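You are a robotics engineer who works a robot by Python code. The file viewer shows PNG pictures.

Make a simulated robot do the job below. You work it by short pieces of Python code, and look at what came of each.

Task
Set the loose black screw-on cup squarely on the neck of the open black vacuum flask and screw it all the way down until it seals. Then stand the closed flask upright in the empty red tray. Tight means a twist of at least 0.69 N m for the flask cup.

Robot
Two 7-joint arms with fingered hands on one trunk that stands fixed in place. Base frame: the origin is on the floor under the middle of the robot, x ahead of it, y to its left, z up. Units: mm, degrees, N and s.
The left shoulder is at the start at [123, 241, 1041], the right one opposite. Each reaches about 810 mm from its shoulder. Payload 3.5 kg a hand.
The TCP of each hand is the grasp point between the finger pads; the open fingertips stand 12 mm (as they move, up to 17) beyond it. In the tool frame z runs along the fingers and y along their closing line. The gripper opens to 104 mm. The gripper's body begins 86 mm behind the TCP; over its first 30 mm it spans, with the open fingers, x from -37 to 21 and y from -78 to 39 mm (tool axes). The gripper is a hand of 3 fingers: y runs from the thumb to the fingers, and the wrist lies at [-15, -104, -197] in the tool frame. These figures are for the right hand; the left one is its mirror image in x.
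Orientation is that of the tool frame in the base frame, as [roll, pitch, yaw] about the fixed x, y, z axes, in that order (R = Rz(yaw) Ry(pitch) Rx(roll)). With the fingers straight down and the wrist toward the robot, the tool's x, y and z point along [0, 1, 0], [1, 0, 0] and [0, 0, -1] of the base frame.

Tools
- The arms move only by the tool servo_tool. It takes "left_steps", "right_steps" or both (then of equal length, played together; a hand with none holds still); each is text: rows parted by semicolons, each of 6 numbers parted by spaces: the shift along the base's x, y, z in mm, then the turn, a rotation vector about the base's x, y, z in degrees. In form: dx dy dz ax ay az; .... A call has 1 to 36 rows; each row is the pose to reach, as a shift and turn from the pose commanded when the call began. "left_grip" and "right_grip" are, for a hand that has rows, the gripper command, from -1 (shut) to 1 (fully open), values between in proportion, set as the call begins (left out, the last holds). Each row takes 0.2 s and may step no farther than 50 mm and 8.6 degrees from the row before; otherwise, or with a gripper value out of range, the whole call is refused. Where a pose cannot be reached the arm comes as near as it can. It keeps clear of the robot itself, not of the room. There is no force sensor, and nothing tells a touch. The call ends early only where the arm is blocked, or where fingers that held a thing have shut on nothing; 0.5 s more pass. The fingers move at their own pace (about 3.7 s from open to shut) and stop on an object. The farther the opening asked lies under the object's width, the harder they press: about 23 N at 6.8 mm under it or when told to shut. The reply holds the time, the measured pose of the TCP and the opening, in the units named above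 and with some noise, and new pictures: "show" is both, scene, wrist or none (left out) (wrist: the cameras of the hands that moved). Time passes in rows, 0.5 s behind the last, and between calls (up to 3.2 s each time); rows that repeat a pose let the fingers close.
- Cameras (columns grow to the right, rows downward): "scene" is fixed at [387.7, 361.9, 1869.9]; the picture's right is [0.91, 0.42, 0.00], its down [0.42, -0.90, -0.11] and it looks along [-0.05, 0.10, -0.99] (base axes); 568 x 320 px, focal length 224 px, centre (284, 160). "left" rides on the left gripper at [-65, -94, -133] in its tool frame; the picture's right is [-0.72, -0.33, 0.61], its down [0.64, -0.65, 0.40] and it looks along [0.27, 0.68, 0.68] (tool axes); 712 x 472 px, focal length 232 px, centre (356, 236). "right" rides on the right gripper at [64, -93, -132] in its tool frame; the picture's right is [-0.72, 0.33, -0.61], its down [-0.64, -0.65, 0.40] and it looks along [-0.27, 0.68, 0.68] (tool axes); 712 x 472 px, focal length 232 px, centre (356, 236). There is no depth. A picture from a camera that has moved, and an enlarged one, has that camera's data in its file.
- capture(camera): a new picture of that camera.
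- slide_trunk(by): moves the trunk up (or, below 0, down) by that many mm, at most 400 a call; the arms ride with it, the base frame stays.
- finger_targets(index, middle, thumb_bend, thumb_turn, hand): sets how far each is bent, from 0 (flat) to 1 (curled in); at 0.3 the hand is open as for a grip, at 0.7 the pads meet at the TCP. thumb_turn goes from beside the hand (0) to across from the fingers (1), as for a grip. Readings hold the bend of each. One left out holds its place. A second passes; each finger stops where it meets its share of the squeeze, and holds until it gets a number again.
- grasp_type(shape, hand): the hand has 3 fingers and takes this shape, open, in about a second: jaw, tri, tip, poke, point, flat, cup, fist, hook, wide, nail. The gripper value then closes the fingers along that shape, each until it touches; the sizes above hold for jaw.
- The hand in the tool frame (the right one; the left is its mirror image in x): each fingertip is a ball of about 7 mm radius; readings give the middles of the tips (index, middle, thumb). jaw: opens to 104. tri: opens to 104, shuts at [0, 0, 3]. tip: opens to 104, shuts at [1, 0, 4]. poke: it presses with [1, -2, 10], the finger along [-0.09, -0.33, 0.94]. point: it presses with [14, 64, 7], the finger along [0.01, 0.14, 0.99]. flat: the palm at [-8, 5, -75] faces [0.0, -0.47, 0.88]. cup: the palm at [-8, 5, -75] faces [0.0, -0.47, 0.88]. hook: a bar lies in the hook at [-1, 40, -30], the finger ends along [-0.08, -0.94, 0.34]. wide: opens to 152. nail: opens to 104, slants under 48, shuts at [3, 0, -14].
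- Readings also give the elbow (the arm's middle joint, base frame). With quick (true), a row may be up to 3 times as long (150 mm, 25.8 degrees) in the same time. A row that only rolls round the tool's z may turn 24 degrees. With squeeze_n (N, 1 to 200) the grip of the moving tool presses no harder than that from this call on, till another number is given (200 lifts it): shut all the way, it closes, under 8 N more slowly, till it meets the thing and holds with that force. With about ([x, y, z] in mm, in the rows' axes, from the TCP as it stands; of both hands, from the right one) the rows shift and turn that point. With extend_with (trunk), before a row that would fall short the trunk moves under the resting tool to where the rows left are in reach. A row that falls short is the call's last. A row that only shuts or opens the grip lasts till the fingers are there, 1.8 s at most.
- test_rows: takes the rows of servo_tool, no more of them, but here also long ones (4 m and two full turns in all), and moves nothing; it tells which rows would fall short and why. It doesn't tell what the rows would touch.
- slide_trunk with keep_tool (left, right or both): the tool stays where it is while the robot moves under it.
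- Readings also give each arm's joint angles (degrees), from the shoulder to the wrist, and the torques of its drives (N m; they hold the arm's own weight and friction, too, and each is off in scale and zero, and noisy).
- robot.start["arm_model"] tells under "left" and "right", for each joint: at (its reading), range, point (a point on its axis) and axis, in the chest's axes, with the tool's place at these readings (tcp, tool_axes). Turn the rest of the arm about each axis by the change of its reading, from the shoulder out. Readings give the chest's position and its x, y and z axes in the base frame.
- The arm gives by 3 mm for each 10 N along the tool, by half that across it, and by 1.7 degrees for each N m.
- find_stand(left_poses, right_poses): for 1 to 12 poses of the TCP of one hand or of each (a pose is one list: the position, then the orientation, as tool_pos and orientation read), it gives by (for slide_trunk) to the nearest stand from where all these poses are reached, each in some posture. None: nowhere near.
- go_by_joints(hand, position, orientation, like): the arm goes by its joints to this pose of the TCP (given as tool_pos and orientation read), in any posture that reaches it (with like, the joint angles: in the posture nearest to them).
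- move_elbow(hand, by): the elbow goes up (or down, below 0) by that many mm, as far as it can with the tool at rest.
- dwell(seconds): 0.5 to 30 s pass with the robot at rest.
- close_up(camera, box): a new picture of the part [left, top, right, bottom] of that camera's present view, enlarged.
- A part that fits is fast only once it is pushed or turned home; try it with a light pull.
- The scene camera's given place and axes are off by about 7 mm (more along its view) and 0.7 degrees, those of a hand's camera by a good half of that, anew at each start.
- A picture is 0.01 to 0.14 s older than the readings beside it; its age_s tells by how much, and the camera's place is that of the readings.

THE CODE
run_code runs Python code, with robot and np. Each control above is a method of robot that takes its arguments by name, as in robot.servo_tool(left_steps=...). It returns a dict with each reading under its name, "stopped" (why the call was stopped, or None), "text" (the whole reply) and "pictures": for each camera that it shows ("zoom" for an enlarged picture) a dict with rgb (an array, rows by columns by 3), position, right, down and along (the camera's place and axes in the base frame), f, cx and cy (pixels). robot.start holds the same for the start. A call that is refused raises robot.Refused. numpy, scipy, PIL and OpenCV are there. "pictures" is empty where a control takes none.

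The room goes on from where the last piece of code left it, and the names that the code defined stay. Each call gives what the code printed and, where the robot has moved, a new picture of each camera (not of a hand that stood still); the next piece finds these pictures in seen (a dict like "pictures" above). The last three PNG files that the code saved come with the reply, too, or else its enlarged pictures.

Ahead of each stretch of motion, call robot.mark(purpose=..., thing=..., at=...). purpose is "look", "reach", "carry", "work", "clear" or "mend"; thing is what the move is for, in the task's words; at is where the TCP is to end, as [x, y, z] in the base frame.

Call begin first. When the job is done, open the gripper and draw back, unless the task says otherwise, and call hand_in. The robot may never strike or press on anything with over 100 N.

Request:
begin()

```text
The code runs in /workdir/runs/start0.
t: 0.0
left_tool_pos: [362.2, 464.7, 1108.6]
left_orientation: [-179.9, 0.0, 90.0]
left_gripper_width: 103.5
left_shape: jaw
left_bend: [0.3, 0.3, 0.3, 0.97]
left_fingertips: [[-6.3, 58.4, 3.0], [11.6, 58.9, 4.0], [0.7, -59.0, 2.3]]
left_joint angles: [17.3, 89.1, 62.8, 109.9, 98.8, -114.9, 21.1]
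left_joint torques: [3.68, 11.03, 3.92, 0.1, -0.17, 0.64, -0.08]
left_elbow: [134.5, 539.6, 1060.6]
right_tool_pos: [501.8, 45.7, 1091.6]
right_orientation: [180.0, 0.0, 90.0]
right_gripper_width: 103.6
right_shape: jaw
right_bend: [0.3, 0.3, 0.3, 0.97]
right_fingertips: [[5.8, 58.3, 3.3], [-10.8, 59.0, 4.0], [0.0, -58.7, 2.8]]
right_joint angles: [131.7, 2.2, -69.0, 87.2, -103.9, 109.4, -99.6]
right_joint torques: [11.21, 1.4, 4.17, -0.79, -0.58, -0.41, 0.09]
right_elbow: [391.2, -226.0, 1180.2]
trunk travel left (down, up): [-141.0, 613.0]
chest position: [104.2, 0.4, 1047.3]
chest axes: [[0.9573, 0.0, -0.289], [0.0, 1.0, 0.0], [0.289, 0.0, 0.9573]]
at 0 s; pictures: scene, right, left
```

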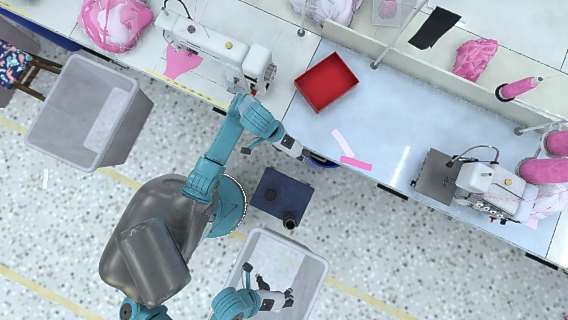

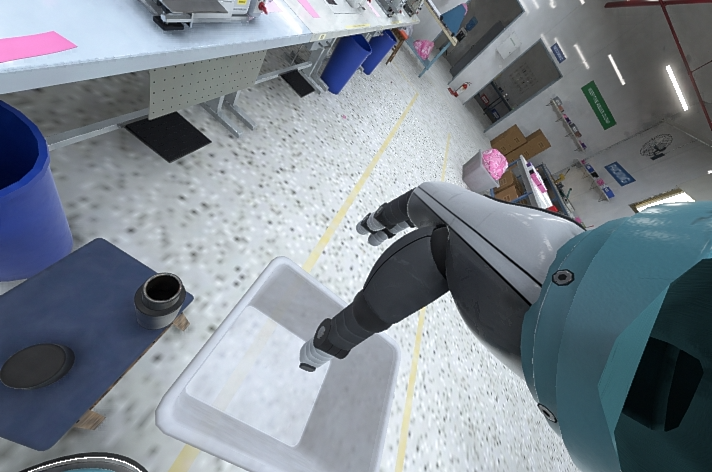

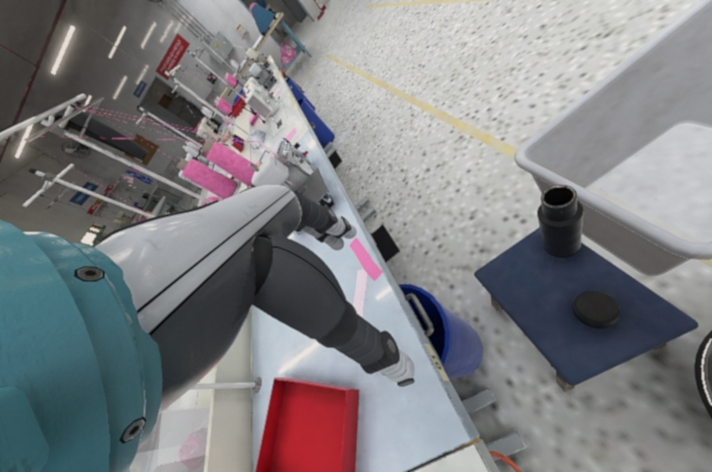

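```python
import json
print(robot.start.keys())
print(json.dumps(robot.start['arm_model'],default=str))
for k,p in robot.start['pictures'].items():
    print(k,{a:b for a,b in p.items() if a!='rgb'})
from PIL import Image
Z={}
def zoom(cam,box,name):
    r=robot.close_up(camera=cam,box=box)
    p=r['pictures']['zoom']; Z[name]=p
    Image.fromarray(p['rgb']).save(name+'.png')
    print(name,p['rgb'].shape,{a:b for a,b in p.items() if a!='rgb'})
    return p
zoom('scene',[240,160,330,240],'s1')
zoom('left',[500,160,680,340],'l1')
zoom('right',[0,250,210,410],'r1')
```

```text
dict_keys(['stopped', 'text', 't', 'left_tool_pos', 'left_orientation', 'left_gripper_width', 'left_shape', 'left_bend', 'left_fingertips', 'left_joint angles', 'left_joint torques', 'left_elbow', 'right_tool_pos', 'right_orientation', 'right_gripper_width', 'right_shape', 'right_bend', 'right_fingertips', 'right_joint angles', 'right_joint torques', 'right_elbow', 'trunk travel left (down, up)', 'chest position', 'chest axes', 'pictures', 'arm_model'])
{"left": {"at": [17.28, 89.06, 62.8, 109.87, 98.76, -114.88, 21.06], "range": [[-66.0, 170.0], [-23.0, 147.0], [-147.0, 147.0], [2.0, 144.0], [-164.0, 164.0], [-115.0, 115.0], [-172.0, 172.0]], "point": [[20.0, 173.5, 0.0], [20.0, 240.5, 0.0], [20.4, 331.0, -1.4], [26.4, 542.5, 23.6], [42.5, 540.6, 115.8], [72.9, 478.9, 292.1], [117.3, 478.9, 259.7]], "axis": [[0.0, -1.0, 0.0], [0.9549, 0.0, 0.297], [-0.0049, -0.9999, 0.0156], [0.985, -0.0075, -0.1723], [-0.1604, 0.3261, -0.9316], [-0.2124, -0.9331, -0.2901], [-0.8069, 0.0001, 0.5907]], "slides": [false, false, false, false, false, false, false], "tcp": [229.9, 463.8, 133.5], "tool_axes": [[0.0002, 1.0, 0.0002], [0.9573, -0.0003, 0.289], [0.289, 0.0001, -0.9573]]}, "right": {"at": [131.65, 2.16, -69.02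, 87.24, -103.88, 109.39, -99.56], "range": [[-66.0, 170.0], [-23.0, 147.0], [-147.0, 147.0], [2.0, 144.0], [-164.0, 164.0], [-115.0, 115.0], [-172.0, 172.0]], "point": [[20.0, -173.5, 0.0], [20.0, -240.5, 0.0], [87.6, -243.9, 60.1], [239.1, -225.1, 208.7], [245.2, -144.6, 256.1], [212.0, 31.5, 317.1], [256.4, 31.5, 284.6]], "axis": [[0.0, -1.0, 0.0], [0.6646, 0.0, -0.7472], [0.7466, -0.0377, 0.6642], [-0.6307, -0.3578, 0.6887], [-0.1754, 0.9301, 0.3226], [-0.5826, 0.1661, -0.7956], [0.8068, 0.0001, -0.5908]], "slides": [false, false, false, false, false, false, false], "tcp": [369.0, 46.6, 158.5], "tool_axes": [[0.0, 1.0, 0.0001], [0.9574, 0.0, 0.2888], [0.2888, 0.0001, -0.9574]]}}
scene {'position': array([ 387.7,  361.9, 1869.9]), 'right': array([0.9059, 0.4234, 0.    ]), 'down': array([ 0.4209, -0.9005, -0.1093]), 'along': array([-0.0463,  0.099 , -0.994 ]), 'f': 223.7, 'cx': 284.0, 'cy': 160.0, 'age_s': 0.039}
right {'position': array([ 410.5,  112.3, 1222.9]), 'right': array([ 0.3267, -0.7189,  0.6136]), 'down': array([-0.6531, -0.641 , -0.4033]), 'along': array([ 0.6832, -0.2689, -0.6789]), 'f': 232.5, 'cx': 356.0, 'cy': 236.0, 'age_s': 0.031}
left {'position': array([ 268.3,  399.3, 1241.9]), 'right': array([-0.3258, -0.719 , -0.614 ]), 'down': array([-0.6526,  0.6409, -0.4043]), 'along': array([ 0.6842,  0.269 , -0.6779]), 'f': 232.5, 'cx': 356.0, 'cy': 236.0, 'age_s': 0.02}
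s1 (320, 568, 3) {'position': array([ 387.7,  361.9, 1869.9]), 'right': array([0.9059, 0.4234, 0.    ]), 'down': array([ 0.4209, -0.9005, -0.1093]), 'along': array([-0.0463,  0.099 , -0.994 ]), 'f': 894.8, 'cx': 280.0, 'cy': 0.0, 'age_s': 0.039}
l1 (472, 712, 3) {'position': array([ 268.3,  399.3, 1241.9]), 'right': array([-0.3258, -0.719 , -0.614 ]), 'down': array([-0.6526,  0.6409, -0.4043]), 'along': array([ 0.6842,  0.269 , -0.6779]), 'f': 609.7, 'cx': -221.5, 'cy': 199.3, 'age_s': 0.02}
r1 (472, 712, 3) {'position': array([ 410.5,  112.3, 1222.9]), 'right': array([ 0.3267, -0.7189,  0.6136]), 'down': array([-0.6531, -0.641 , -0.4033]), 'along': array([ 0.6832, -0.2689, -0.6789]), 'f': 685.9, 'cx': 1050.2, 'cy': -41.3, 'age_s': 0.031}
at 0 s; pictures: s1.png, l1.png, r1.png
```

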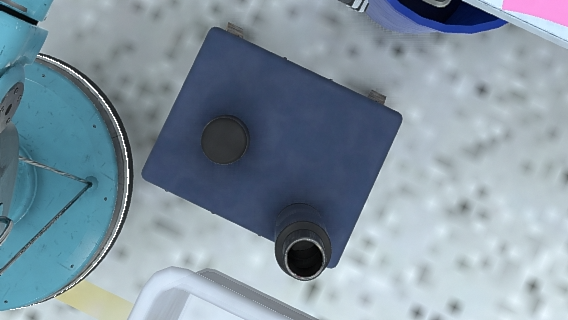

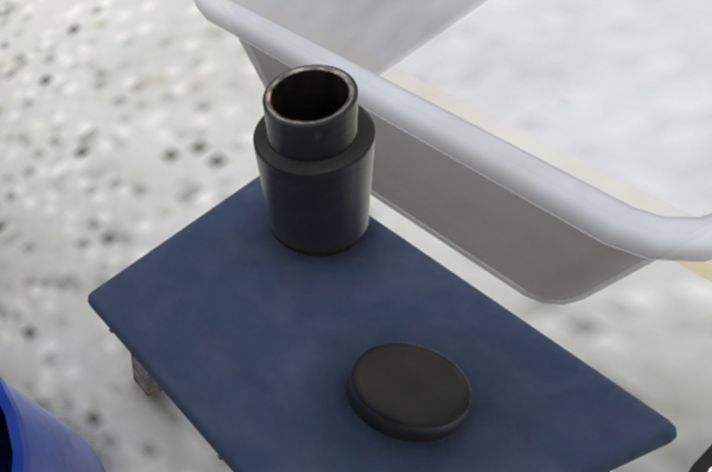

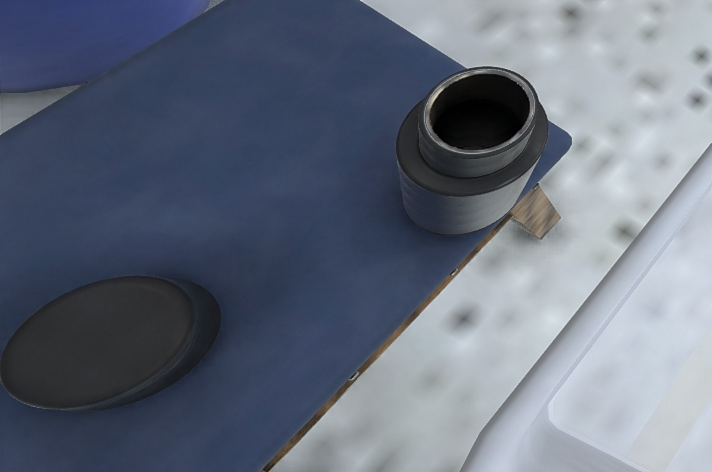

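```python
def ray(p,u,v):
    d=p['along']+p['right']*(u-p['cx'])/p['f']+p['down']*(v-p['cy'])/p['f']
    return np.array(p['position'],float),d/np.linalg.norm(d)
def tri(obs):
    A=np.zeros((3,3));b=np.zeros(3)
    rs=[ray(*o) for o in obs]
    for o,d in rs:
        M=np.eye(3)-np.outer(d,d);A+=M;b+=M@o
    x=np.linalg.solve(A,b)
    return x.round(1),[round(np.linalg.norm(np.cross(x-o,d)),1) for o,d in rs]
def proj(p,X):
    X=np.atleast_2d(X)-p['position']
    z=X@p['along']
    return np.c_[p['cx']+p['f']*(X@p['right'])/z,p['cy']+p['f']*(X@p['down'])/z]
def onz(p,u,v,z):
    o,d=ray(p,u,v);return o+d*(z-o[2])/d[2]
print('neck',tri([(Z['s1'],304.5,258.5),(Z['l1'],310,94),(Z['r1'],478.5,111)]))
print('cup',tri([(Z['s1'],224.5,140),(Z['l1'],410.5,386),(Z['r1'],97,342)]))
print('corner far right',tri([(Z['s1'],334,268),(Z['r1'],574,138)]))
print('corner far left',tri([(Z['s1'],403,114),(Z['l1'],86,298)]))
print('corner near right',tri([(Z['s1'],140,177),(Z['l1'],680,431)]))
zoom('scene',[262,195,322,235],'s2')
zoom('left',[515,175,605,265],'l2')
zoom('right',[115,262,205,337],'r2')
```

```text
neck (array([505.8, 188.4, 719.6]), [np.float64(8.1), np.float64(4.5), np.float64(9.3)])
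cup (array([345.5, 263.5, 510.2]), [np.float64(9.8), np.float64(7.1), np.float64(9.9)])
corner far right (array([582.1, 156.8, 455.8]), [np.float64(10.4), np.float64(10.4)])
corner far left (array([568.4, 413.5, 481.6]), [np.float64(7.0), np.float64(7.0)])
corner near right (array([248.4, 167.9, 512.1]), [np.float64(0.9), np.float64(0.9)])
s2 (320, 568, 3) {'position': array([ 387.7,  361.9, 1869.9]), 'right': array([0.9059, 0.4234, 0.    ]), 'down': array([ 0.4209, -0.9005, -0.1093]), 'along': array([-0.0463,  0.099 , -0.994 ]), 'f': 1789.7, 'cx': 220.0, 'cy': -280.0, 'age_s': 0.039}
l2 (472, 712, 3) {'position': array([ 268.3,  399.3, 1241.9]), 'right': array([-0.3258, -0.719 , -0.614 ]), 'down': array([-0.6526,  0.6409, -0.4043]), 'along': array([ 0.6842,  0.269 , -0.6779]), 'f': 1219.3, 'cx': -713.9, 'cy': 319.9, 'age_s': 0.02}
r2 (472, 712, 3) {'position': array([ 410.5,  112.3, 1222.9]), 'right': array([ 0.3267, -0.7189,  0.6136]), 'down': array([-0.6531, -0.641 , -0.4033]), 'along': array([ 0.6832, -0.2689, -0.6789]), 'f': 1463.2, 'cx': 1589.5, 'cy': -163.6, 'age_s': 0.031}
at 0 s; pictures: s2.png, l2.png, r2.png
```

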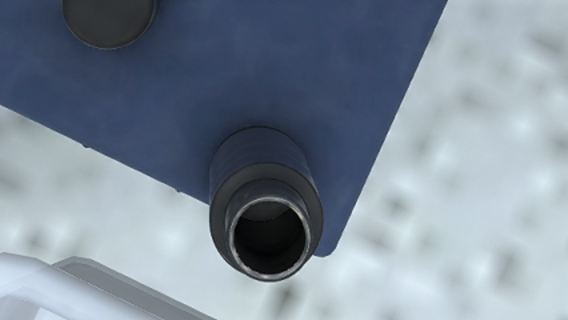

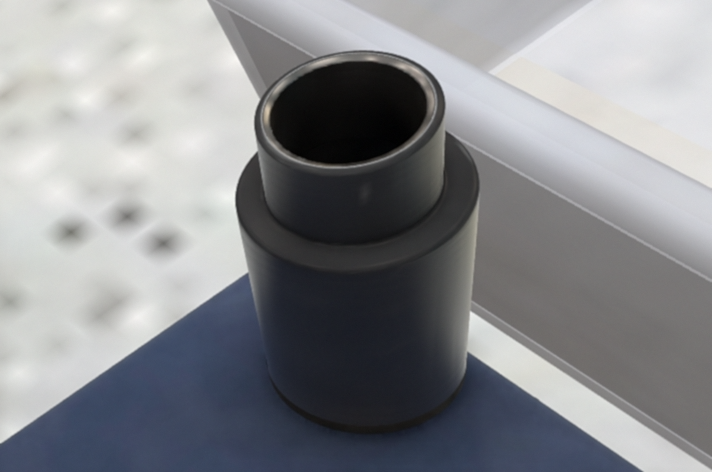

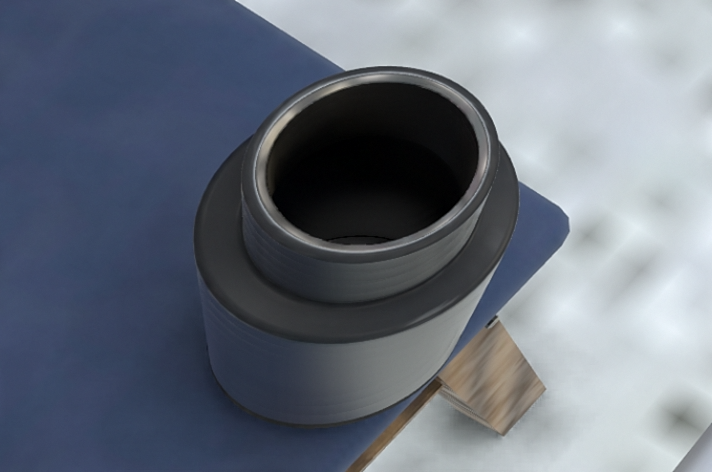

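```python
zoom('scene',[270,40,400,125],'s3')
zoom('left',[230,340,430,472],'l3')
zoom('scene',[190,210,380,320],'s4')
```

```text
s3 (320, 568, 3) {'position': array([ 387.7,  361.9, 1869.9]), 'right': array([0.9059, 0.4234, 0.    ]), 'down': array([ 0.4209, -0.9005, -0.1093]), 'along': array([-0.0463,  0.099 , -0.994 ]), 'f': 842.2, 'cx': 92.0, 'cy': 451.8, 'age_s': 0.039}
l3 (472, 712, 3) {'position': array([ 268.3,  399.3, 1241.9]), 'right': array([-0.3258, -0.719 , -0.614 ]), 'down': array([-0.6526,  0.6409, -0.4043]), 'along': array([ 0.6842,  0.269 , -0.6779]), 'f': 827.7, 'cx': 448.6, 'cy': -368.2, 'age_s': 0.02}
s4 (320, 568, 3) {'position': array([ 387.7,  361.9, 1869.9]), 'right': array([0.9059, 0.4234, 0.    ]), 'down': array([ 0.4209, -0.9005, -0.1093]), 'along': array([-0.0463,  0.099 , -0.994 ]), 'f': 650.8, 'cx': 281.1, 'cy': -145.5, 'age_s': 0.039}
at 0 s; pictures: s3.png, l3.png, s4.png
```

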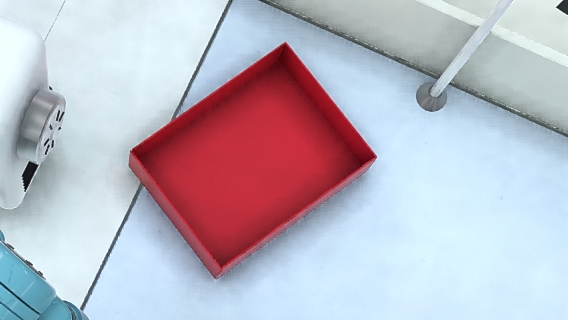

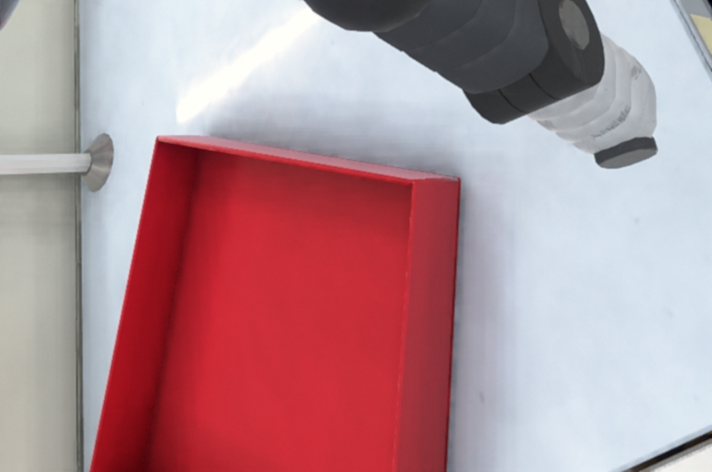

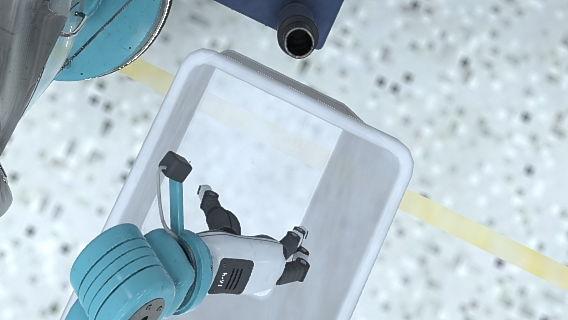

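```python
def mosaic(cam,n,name):
    p0=robot.capture(camera=cam)['pictures'][cam]
    H,W=p0['rgb'].shape[:2]
    big=np.zeros((H*n,W*n,3),np.uint8)
    for i in range(n):
        for j in range(n):
            p=robot.close_up(camera=cam,box=[j*W/n,i*H/n,(j+1)*W/n,(i+1)*H/n])['pictures']['zoom']
            big[i*H:(i+1)*H,j*W:(j+1)*W]=p['rgb']
            if i==0 and j==0: q=dict(p)
            if i==n-1 and j==n-1: print(q['f'],q['cx'],q['cy'],p['f'],p['cx']+j*W,p['cy']+i*H)
    q['rgb']=big;Z[name]=q
    Image.fromarray(big).save(name+'.png')
    return q
mosaic('scene',4,'S0');mosaic('left',2,'L0');mosaic('right',2,'R0')
```

```text
894.8 1136.0 640.0 894.8 1136.0 640.0
465.0 712.0 472.0 465.0 712.0 472.0
465.0 712.0 472.0 465.0 712.0 472.0
at 0 s; pictures: L0.png, R0.png
```

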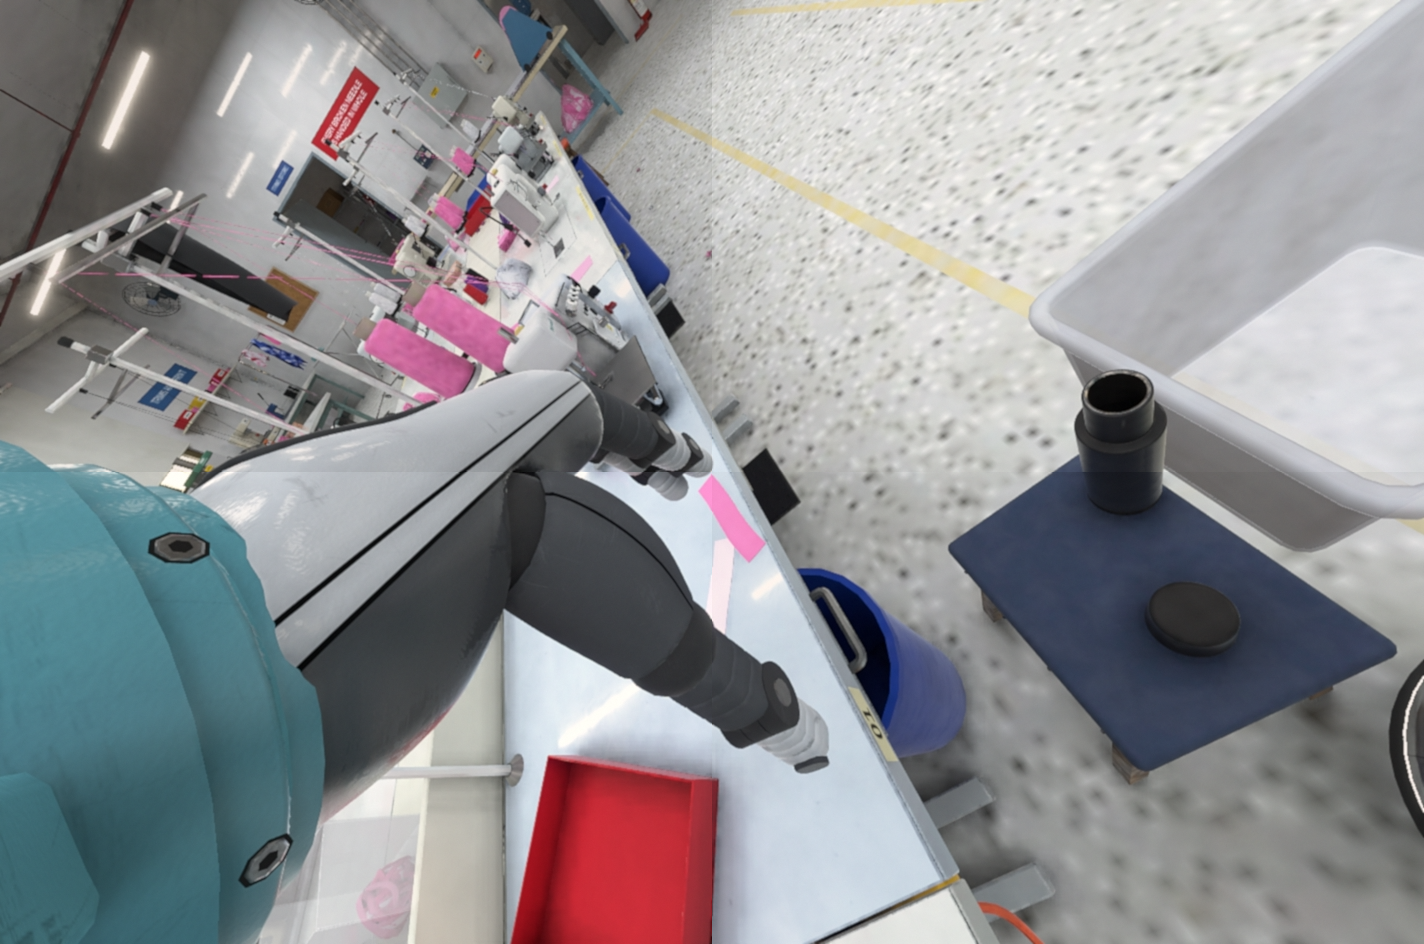

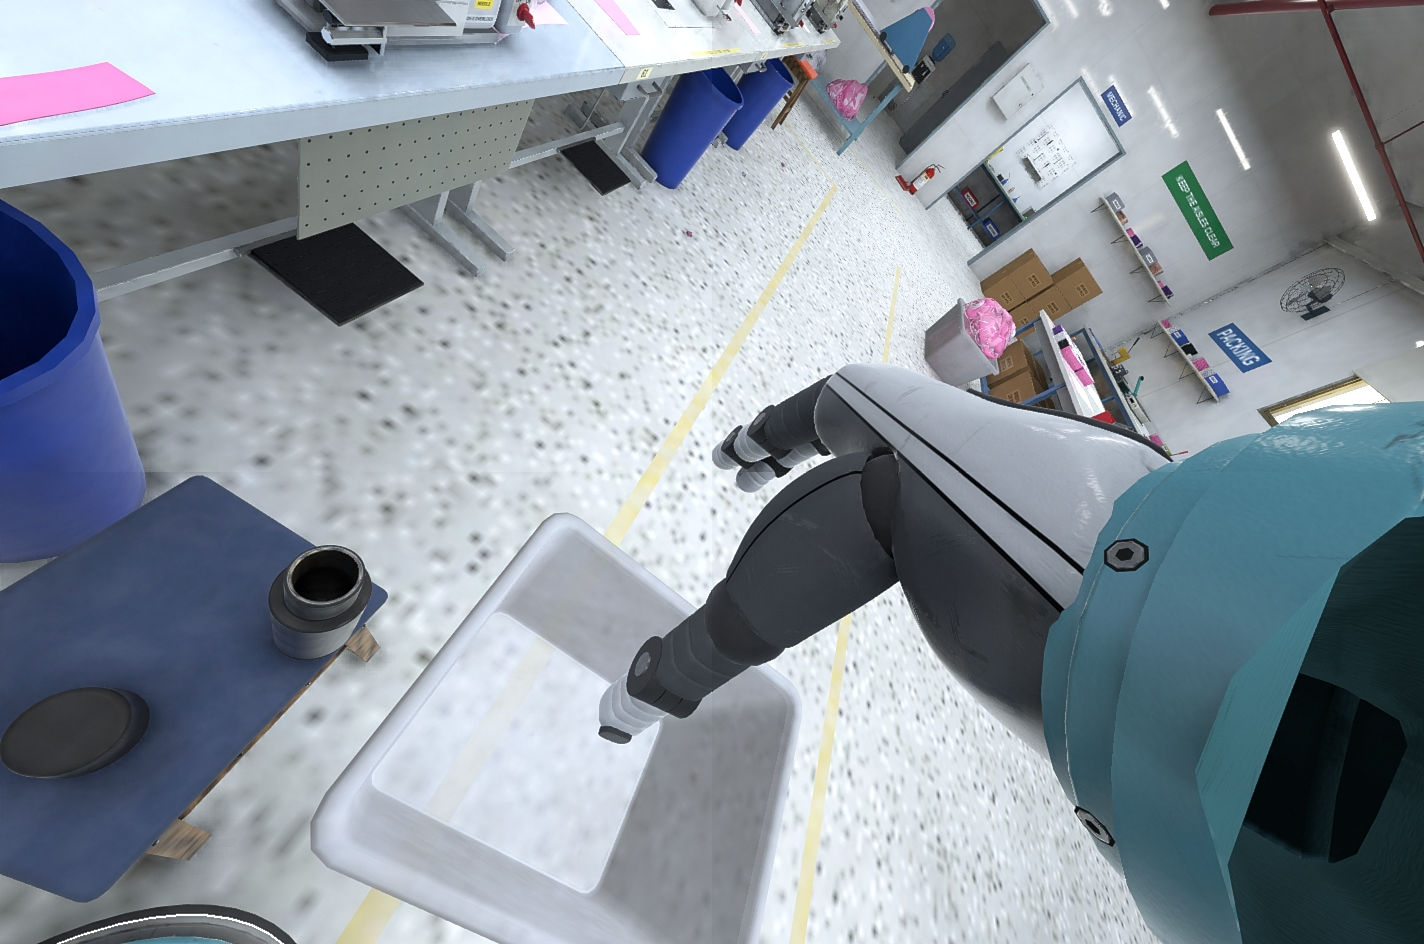

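View /workdir/runs/start0/S0.png

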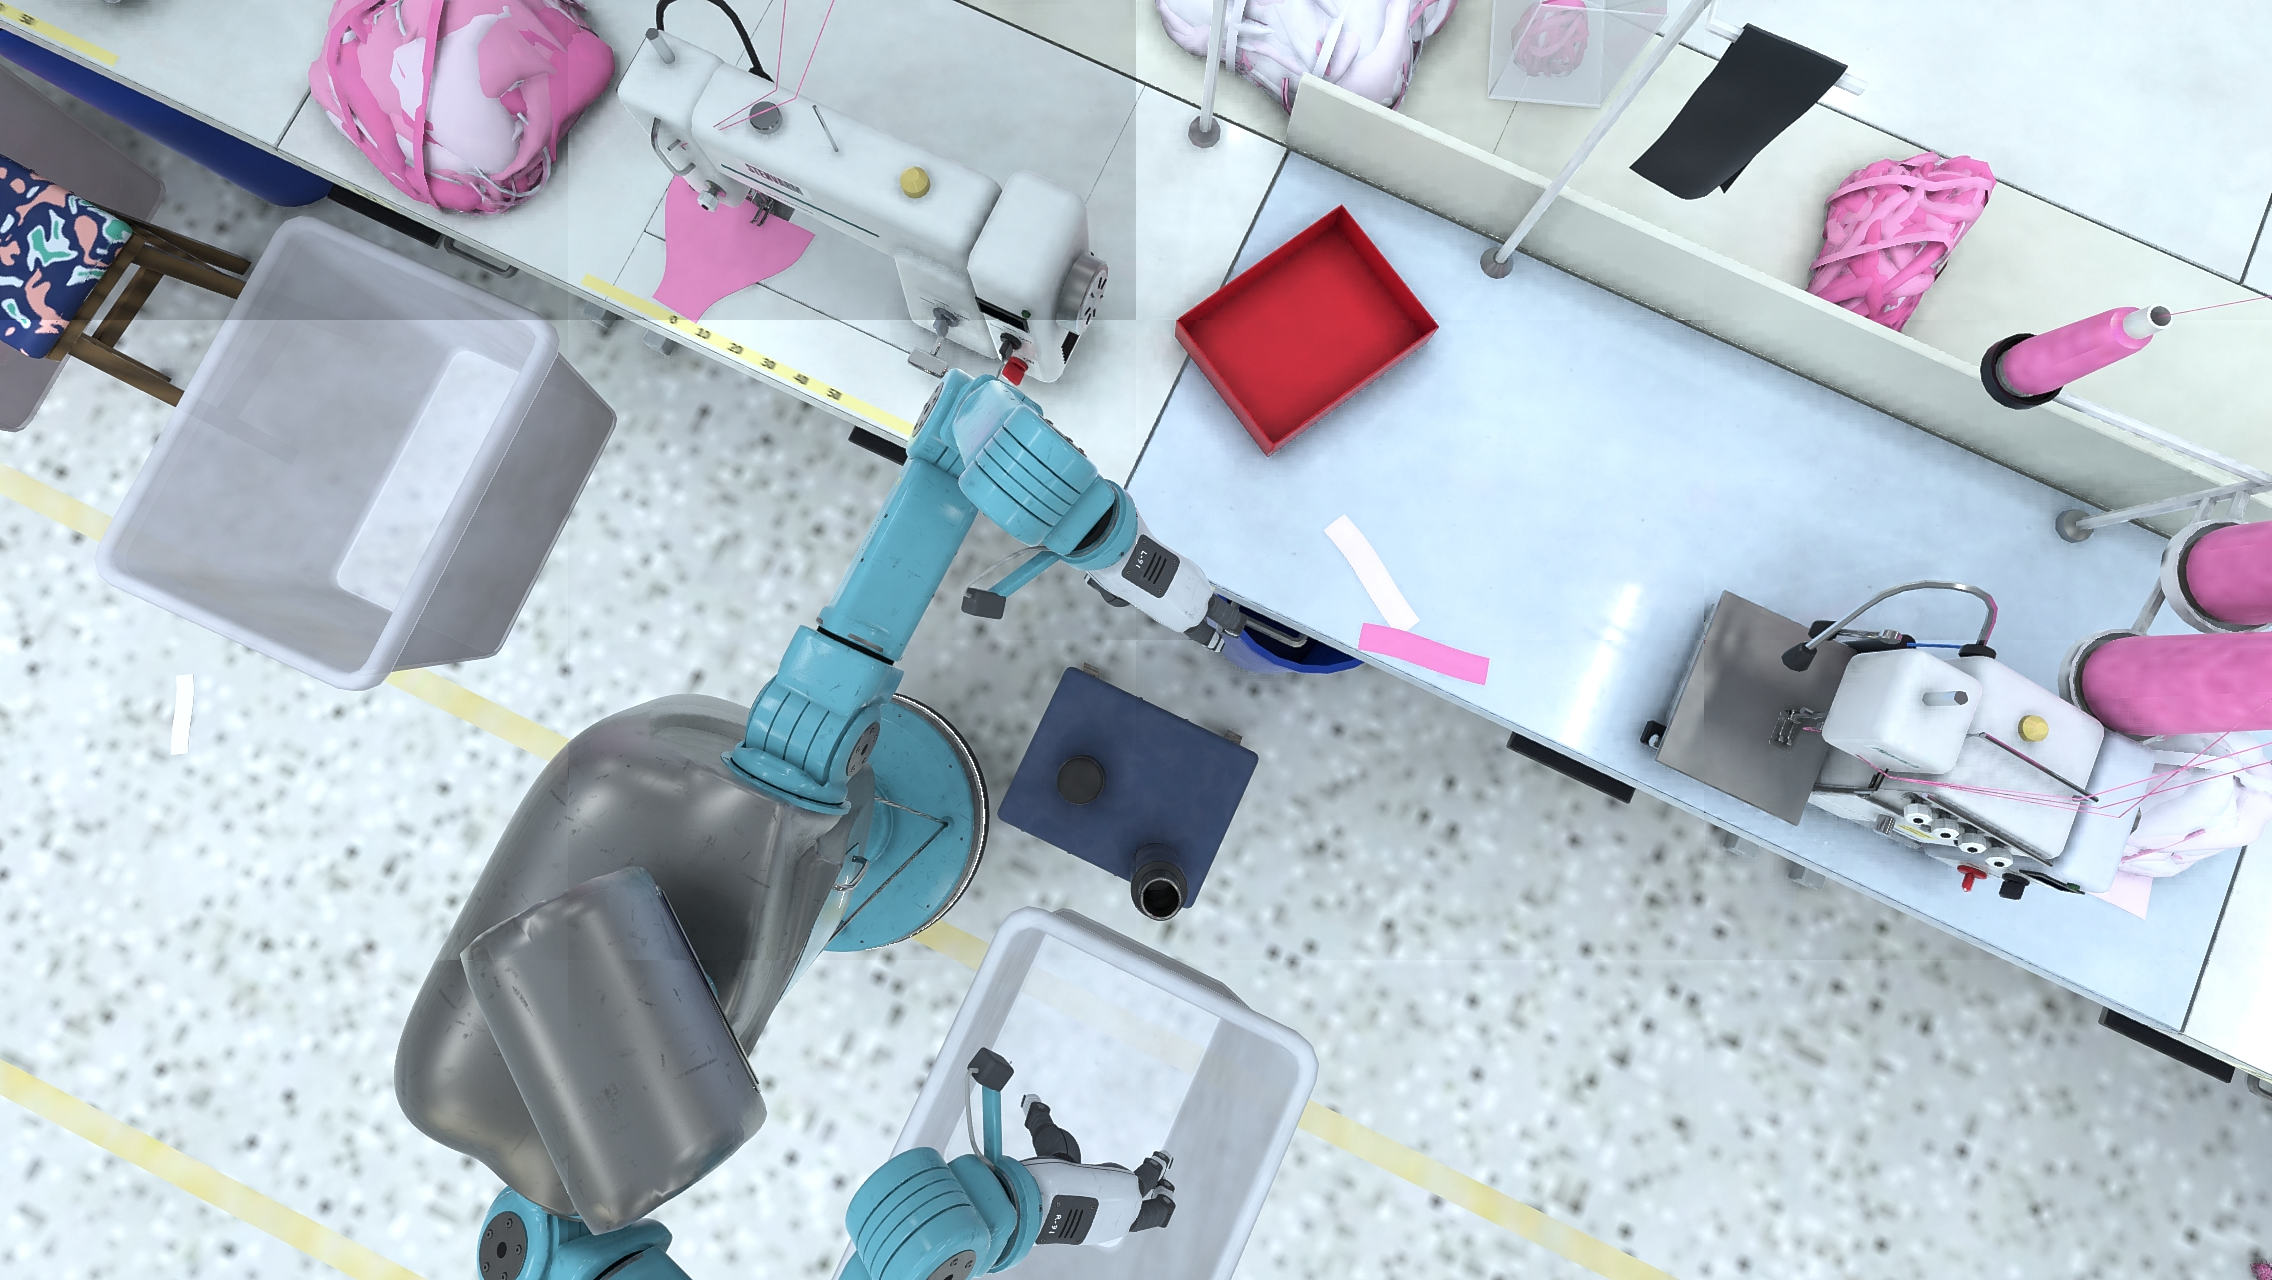

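```python
from scipy.spatial.transform import Rotation as Ro
from scipy.optimize import least_squares
st=robot.start
def Rm(o): return Ro.from_euler('xyz',o,degrees=True).as_matrix()
def corr(p,c):
    # c: 3 shift (camera axes, mm), 3 rot (camera axes, deg)
    B=np.c_[p['right'],p['down'],p['along']]
    B2=B@Ro.from_rotvec(np.radians(c[3:6])).as_matrix()
    q=dict(p);q['position']=p['position']+B@c[:3];q['right'],q['down'],q['along']=B2.T
    return q
CAM={'S0':'scene','L0':'left','R0':'right','s1':'scene','s2':'scene','s3':'scene','l1':'left','l2':'left','l3':'left','r1':'right','r2':'right'}
pts={
'neck':[('s2',269.5,238),('l2',350,111),('r2',370,163)],
'cup':[('s1',224.5,140),('l1',410.5,386),('r1',97,342)],
'sFL':[('s1',403,114),('l1',87,298),('R0',198,475)],
'sNL':[('s1',213,26),('L0',1141,772)],
'sNR':[('s1',141,177),('l1',678,431),('R0',87,903)],
'sFR':[('s1',334,268),('r1',572,138)],
'p1':[('S0',1489,659),('L0',698,490),('R0',107,62)],
'p2':[('S0',1486,685),('L0',711,476),('R0',156,93)],
'p3':[('S0',1363,622),('L0',751,561)],
'p4':[('S0',1358,650),('L0',765,542)],
't1':[('s3',377,157),('l3',157,136)],
't2':[('s3',219,271),('l3',413,181)],
't2b':[('s3',216,278),('l3',460,177)],
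'pole':[('s3',431,97),('l3',100,162)],
'b1':[('S0',1315,1050),('L0',1030,318),('R0',562,513)],
'b2':[('S0',1018,909),('R0',312,840)],
'b3':[('S0',1222,1017),('R0',500,612)],
'yl':[('L0',653,111),('R0',836,185)],
}
Rr=Rm(st['right_orientation']);tipsR=np.array(st['right_fingertips'])@Rr.T+st['right_tool_pos']
Rl=Rm(st['left_orientation']);tipsL=np.array(st['left_fingertips'])@Rl.T+st['left_tool_pos']
print(proj(Z['S0'],tipsR),proj(Z['S0'],tipsL),proj(Z['R0'],tipsR),proj(Z['L0'],tipsL))
names=list(pts)
x0=np.r_[np.zeros(18),np.concatenate([tri([(Z[a],u,v) for a,u,v in pts[n]])[0] for n in names])]
ci={'scene':0,'left':6,'right':12}
def res(x):
    r=[]
    for k,n in enumerate(names):
        X=x[18+3*k:21+3*k]
        for a,u,v in pts[n]:
            q=corr(Z[a],x[ci[CAM[a]]:ci[CAM[a]]+6])
            s=Z[a]['f']/230*(0.4 if n[0]!='b' else 3)
            r+=list((proj(q,X)[0]-[u,v])/s)
    P={n:x[18+3*k:21+3*k] for k,n in enumerate(names)}
    zs=np.array([P[n][2] for n in ['sFL','sNL','sNR','sFR']]);r+=list((zs-zs.mean())/1)
    zs=np.array([P[n][2] for n in ['p1','p2','p3','p4','t2b','pole']]);r+=list((zs-zs.mean())/2)
    r+=[P['t1'][2]-P['t2'][2],P['yl'][2]/2]+list(P['t2'][:2]-P['t2b'][:2])
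    r+=list(x[:3]/[4,4,8])+list(x[3:6]/0.5)
    for o in (6,12): r+=list(x[o:o+3]/2.5)+list(x[o+3:o+6]/0.3)
    return np.array(r)
s=least_squares(res,x0)
print(s.cost,s.x[:18].round(2).reshape(3,6))
for k,n in enumerate(names): print(n,s.x[18+3*k:21+3*k].round(1))
C={c:s.x[o:o+6] for c,o in ci.items()}
print(proj(corr(Z['S0'],C['scene']),tipsR))
print(s.fun.round(1))
```

```text
[[1166.00506617 1170.31993819]
 [1158.28385189 1189.61889837]
 [1035.14706743 1114.10127754]] [[1218.33972716  652.2316762 ]
 [1227.37114146  633.84153208]
 [1098.11624381  587.54501078]] [[734.13386017 462.15054651]
 [758.91131686 484.99641301]
 [627.82259926 739.48017037]] [[693.71253034 458.08046356]
 [667.76178685 483.04715929]
 [796.6344197  731.0278515 ]]
17.738514551652187 [[ 2.65  0.32 -0.39 -0.41  0.27  0.1 ]
 [-0.32  0.1   3.6  -0.04 -0.47 -0.04]
 [ 1.34  2.42 -3.45  0.   -0.27  0.02]]
neck [511.7 187.6 710.1]
cup [349.4 263.5 513.5]
sFL [586.2 412.4 448.2]
sNL [255.1 414.7 448.5]
sNR [255.3 155.7 448.8]
sFR [586.9 155.  448.5]
p1 [758.8 635.3 750.3]
p2 [769.2 605.  746.8]
p3 [597.7 608.1 748.8]
p4 [606.2 576.7 749.7]
t1 [525.6 983.3 794.9]
t2 [400.2 755.2 795. ]
t2b [400.5 755.5 749.9]
pole [ 565.7 1123.3  748.6]
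b1 [864.2  31.4 409. ]
b2 [342.   27.1 389.2]
b3 [746.9 -26.  145.1]
yl [5724.7 -174.2    0. ]
[[1159.32545552 1160.88721077]
 [1151.67016659 1180.0435824 ]
 [1028.90259159 1105.71824632]]
[-0.1 -0.2 -0.6 -0.4 -0.   0.6 -0.8  0.4 -0.7 -0.2 -0.   0.5 -0.8  1.1
  0.  -0.3 -0.4 -0.5 -0.2  0.1 -0.1  0.   0.6 -0.7  0.2  0.5  0.3 -0.2
  0.3 -0.1  0.   0.1 -0.1 -0.4  0.5  0.8  0.4 -0.3  0.2 -0.7  0.7 -1.4
 -0.4 -0.2 -0.3  1.5 -0.6  0.6  0.7 -0.3  0.5  0.1 -0.4  0.  -0.3 -0.2
  1.4 -1.3  0.6 -0.1  0.1  1.   0.1  0.4 -0.4 -0.2 -0.2 -0.3  0.1  0.2
 -0.2 -0.2 -0.3  0.3 -0.1 -0.   0.  -0.  -0.4 -1.2  0.7 -0.1 -0.4  0.2
  0.2  0.4 -0.3 -0.   0.3  0.   0.6 -1.1 -0.1  0.4  0.4 -0.2 -0.1  0.
 -0.3 -0.3  0.7  0.1 -0.  -0.8  0.5  0.2 -0.1  0.   1.4 -0.1 -1.6 -0.1
  0.5  1.  -1.4  0.  -0.9  0.1]
at 0 s; pictures: none, as the robot has not moved
```

```python
import cv2
def circ(c,r,z,n=90):
    t=np.linspace(0,2*np.pi,n,endpoint=False)
    return np.c_[c[0]+r*np.cos(t),c[1]+r*np.sin(t),np.full(n,z)]
def gam(im,g=0.6): return (255*(im/255.)**g).astype(np.uint8)
def overlay(name,circles,g=0.6,cam=None):
    p=corr(Z[name],C[cam or CAM[name]]);im=gam(p['rgb'],g).copy()
    for c in circles:
        X=circ(*c) if not isinstance(c,np.ndarray) else c
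        for u,v in proj(p,X):
            if 0<=u<im.shape[1] and 0<=v<im.shape[0]: cv2.circle(im,(int(u),int(v)),1,(255,255,0),-1)
    return im
zoom('left',[560,280,635,335],'l4');CAM['l4']='left'
zoom('right',[0,335,90,395],'r4');CAM['r4']='right'
fl=[511.7,187.6];cu=[349.4,263.5]
cs=[(fl,28,710),(fl,38,668),(fl,38,449),(cu,35,513.5),(cu,35,449)]
Image.fromarray(np.vstack([np.hstack([overlay('l2',cs),overlay('r2',cs)]),np.hstack([overlay('l4',cs),overlay('r4',cs)])])).save('o1.png')
Image.fromarray(np.hstack([overlay('s1',cs),overlay('s2',cs)])).save('o2.png')
q=corr(Z['s3'],C['scene'])
T=np.array([onz(q,u,v,795) for u,v in [(286,42),(377,157),(219,271),(130,151)]]);print(T,T.mean(0))
```

```text
l4 (472, 712, 3) {'position': array([ 268.3,  399.3, 1241.9]), 'right': array([-0.3258, -0.719 , -0.614 ]), 'down': array([-0.6526,  0.6409, -0.4043]), 'along': array([ 0.6842,  0.269 , -0.6779]), 'f': 1995.3, 'cx': -1716.5, 'cy': -377.6, 'age_s': 0.02}
r4 (472, 712, 3) {'position': array([ 410.5,  112.3, 1222.9]), 'right': array([ 0.3267, -0.7189,  0.6136]), 'down': array([-0.6531, -0.641 , -0.4033]), 'along': array([ 0.6832, -0.2689, -0.6789]), 'f': 1829.0, 'cx': 2800.5, 'cy': -778.8, 'age_s': 0.031}
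[[ 351.3011753  1080.84177442  795.        ]
 [ 526.23431769  983.55990513  795.        ]
 [ 398.81936419  751.7142751   795.        ]
 [ 224.29272387  851.69485417  795.        ]] [375.16189526 916.9527022  795.        ]
at 0 s; pictures: r4.png, o1.png, o2.png
```

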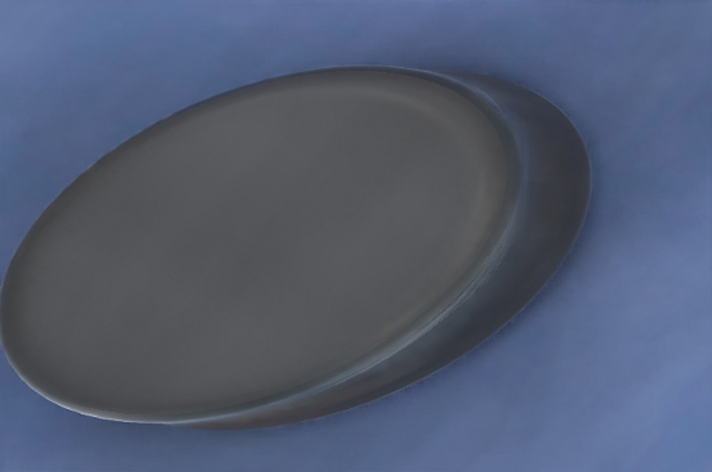

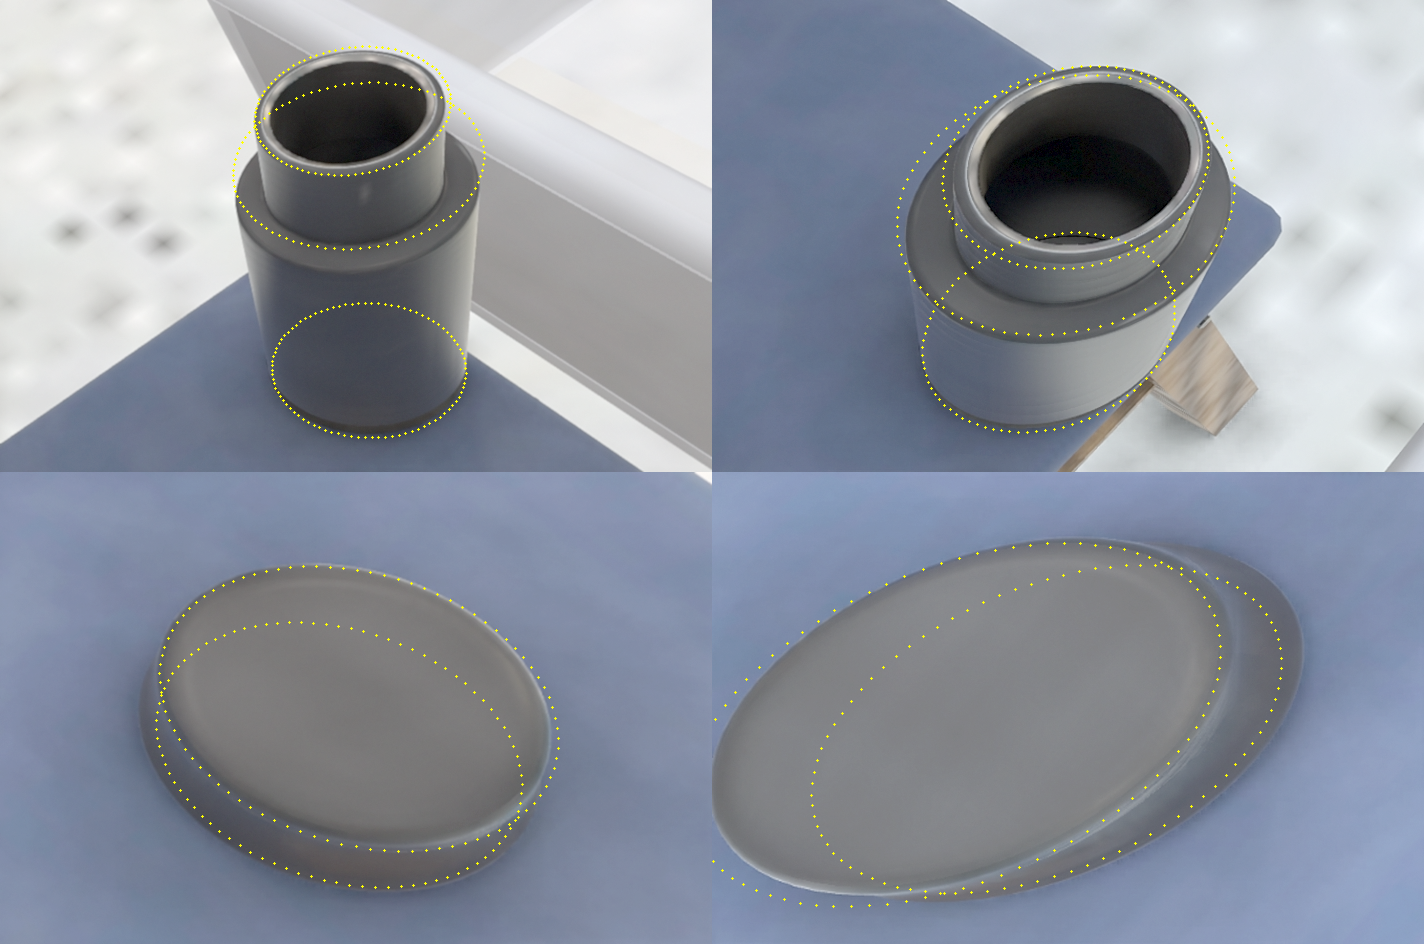

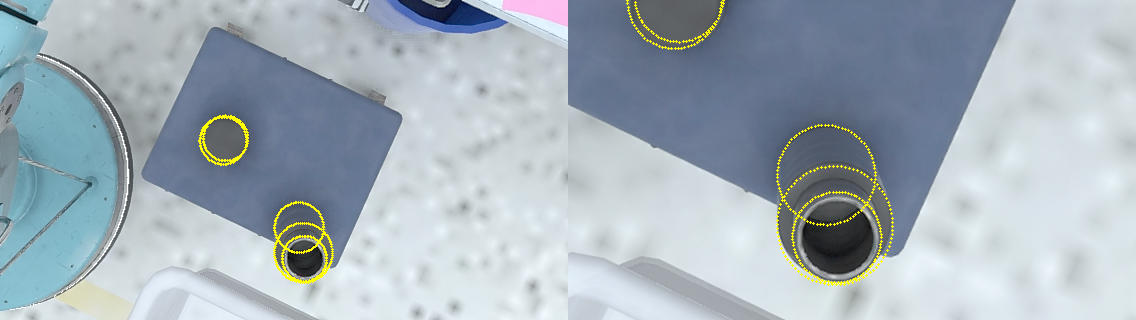

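```python
AM=st['arm_model']
def fk(h,q,ch,full=False):
    m=AM[h];R=np.eye(3);t=np.zeros(3);P=[];A=[]
    for i in range(7):
        a=np.array(m['axis'][i]);a=a/np.linalg.norm(a);p=np.array(m['point'][i])
        P.append(R@p+t);A.append(R@a)
        Ri=Ro.from_rotvec(a*np.radians(q[i]-m['at'][i])).as_matrix()
        t=R@(p-Ri@p)+t;R=R@Ri
    cp,cR=ch
    pos=cp+cR@(R@np.array(m['tcp'])+t);Rt=cR@R@np.array(m['tool_axes']).T
    if full: return pos,Rt,np.array(P)@cR.T+cp,np.array(A)@cR.T
    return pos,Rt
def chest(r): return np.array(r['chest position']),np.array(r['chest axes']).T
ch0=chest(st)
for h in('left','right'):
    p,R,P,A=fk(h,st[h+'_joint angles'],ch0,True);print(p,R.round(2),P.round(0))
def ik(h,pos,R,ch,q0,w=0.02,margin=3):
    lo,hi=np.array(AM[h]['range']).T;lo=lo+margin;hi=hi-margin
    q0=np.clip(q0,lo+1e-3,hi-1e-3)
    def f(q):
        p,Rt=fk(h,q,ch)
        return np.r_[p-pos,3*np.degrees(Ro.from_matrix(Rt@R.T).as_rotvec()),w*(q-q0)]
    def J(q):
        p,Rt,P,A=fk(h,q,ch,True)
        return np.vstack([np.cross(A,p-P).T*np.pi/180,3*A.T,w*np.eye(7)])
    s=least_squares(f,q0,jac=J,bounds=(lo,hi),max_nfev=60)
    return s.x,np.linalg.norm(s.fun[:6])
rng=np.random.default_rng(0)
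def ikall(h,pos,R,ch,n=8):
    lo,hi=np.array(AM[h]['range']).T;out=[]
    for i in range(n):
        q,e=ik(h,pos,R,ch,rng.uniform(lo,hi),w=0.002)
        out.append((e,q))
    return sorted(out,key=lambda a:a[0])
def Rdown(yaw): return Rm([180,0,yaw])
import time;t0=time.time()
for h in('left','right'):
  for nm,pos in(('cup',[349,263,490]),('top',[512,188,700])):
    print(h,nm)
    for yaw in range(-180,180,30):
        o=ikall(h,np.array(pos),Rdown(yaw),ch0,5)
        fs=robot.find_stand(**{h+'_poses':[pos+[180,0,yaw]]})
        print('  ',yaw,round(o[0][0],1),o[0][1].round(0),fs.get('by'))
print(time.time()-t0,fs['text'])
```

```text
[ 362.71272171  463.96268691 1108.81326229] [[ 0.  1. -0.]
 [ 1. -0.  0.]
 [ 0. -0. -1.]] [[ 123.  174. 1042.]
 [ 123.  241. 1042.]
 [ 123.  331. 1040.]
 [ 136.  543. 1062.]
 [ 178.  541. 1146.]
 [ 258.  479. 1306.]
 [ 291.  479. 1262.]]
[ 503.53600308   46.67285781 1092.97501474] [[ 0.  1.  0.]
 [ 1. -0.  0.]
 [ 0.  0. -1.]] [[ 123. -173. 1042.]
 [ 123. -240. 1042.]
 [ 205. -244. 1080.]
 [ 393. -225. 1178.]
 [ 413. -144. 1222.]
 [ 399.   32. 1290.]
 [ 432.   32. 1246.]]
left cup
   -180 0.0 [ 10.  18. -36.  99. 161. 105. -55.] 0.0
   -150 0.0 [  58.   33.  -97.   91.   51.  -98. -169.] 0.0
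   -120 0.0 [  44.   32.  -69.   83. -127.  104.   20.] -100.0
   -90 0.0 [  33.   28.  -42.   79.   51. -107. -149.] -100.0
   -60 0.0 [ 89. -16. 144.  79.  73.  61. -27.] -100.0
   -30 0.0 [ 29.  45. -45.  84. -96.  72.  73.] 0.0
   0 0.0 [ 39.  59. -73.  91. -78.  35.  92.] 0.0
   30 0.0 [ 83. -12. 144. 100. 137.  82.  -1.] 0.0
   60 0.0 [  -5.   49.  -30.  107. -161.   26. -166.] 0.0
   90 0.0 [  44.   58. -101.  111.  -22.  -57.  109.] 0.0
   120 0.0 [-14. -20.  13. 111. -21. -40.  17.] 0.0
   150 0.0 [  3.  25. -37. 106. 154.  89. -75.] 0.0
left top
   -180 0.0 [  94.   24. -100.   96.   66. -112.  165.] 0.0
   -150 0.0 [ 121.    4. -144.   82.  -61.   80.   -2.] -100.0
   -120 0.0 [  91.   20.  -93.   70.   93. -112. -157.] -100.0
   -90 0.0 [ 84.  23. -77.  66. -86. 112.  45.] -100.0
   -60 0.0 [ 90.  32. -90.  70. -66.  92.  66.] -100.0
   -30 0.0 [ 72.  39. -62.  81. -80.  87.  94.] -100.0
   0 0.0 [-54. 144.  30.  96. -11.  29.  81.] 0.0
   30 0.0 [  52.   52.  -48.  110. -110.   59.  162.] 0.0
   60 0.0 [ 47.  51. -47. 120.  41. -65.  25.] 0.0
   90 0.0 [ 113.   44. -130.  125.   30.  -62.  106.] 0.0
   120 0.0 [  62.   39.  -69.  121. -161.  105.  -85.] 0.0
   150 0.0 [  27.  -20.  -12.  110.  126.  102. -129.] 0.0
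right cup
   -180 23.4 [ 49. -20. -90.  44.  50. -29. -24.] -100.0
   -150 46.0 [  53.  -20.  -90.   42. -103.   37.  111.] None
   -120 74.8 [ 55. -20. -90.  43. -99.  49.  84.] None
   -90 102.7 [  56.  -20.  -90.   46. -104.   60.   62.] None
   -60 124.6 [  55.  -20.  -90.   50.   65.  -70. -139.] None
   -30 136.1 [  52.  -20.  -90.   55. -133.   78.   18.] None
   0 134.0 [  47.  -20.  -90.   58. -155.   83.   -8.] None
   30 117.7 [ 41. -20. -90.  59.   3. -81. 145.] None
   60 91.3 [ 37. -20. -90.  58. -12. -73. 120.] None
   90 60.8 [ 36. -20. -90.  56. -19. -62.  97.] None
   120 33.3 [ 39. -20. -90.  53. -14. -49.  71.] None
   150 17.9 [ 44. -20. -90.  49.   8. -34.  34.] -100.0
right top
   -180 0.0 [ 90. -10. -96.  57.  95. -45. -30.] -100.0
   -150 9.8 [ 89. -20. -90.  33. 112. -64. -77.] -100.0
   -120 42.3 [ 90. -20. -90.  34. -68.  74.  78.] None
   -90 70.1 [ 91. -20. -90.  38. -74.  83.  57.] None
   -60 88.8 [  91.  -20.  -90.   45.   95.  -90. -145.] None
   -30 95.1 [  90.  -20.  -90.   52. -101.   96.   12.] None
   0 87.5 [  87.  -20.  -90.   59.   61. -100.  167.] None
   30 67.0 [  83.  -20.  -90.   65.   43. -100.  140.] None
   60 37.3 [ 80. -20. -90.  67.  30. -95. 114.] None
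   90 4.1 [ 80. -20. -90.  67.  26. -86.  89.] -100.0
   120 0.0 [ 53. -20. -56.  75.   1. -78.  32.] -100.0
   150 4.9 [  51.  -20.  -43.   73. -161.   73.  169.] -100.0
11.806230545043945 by: -100.0
at 0 s; pictures: scene
```

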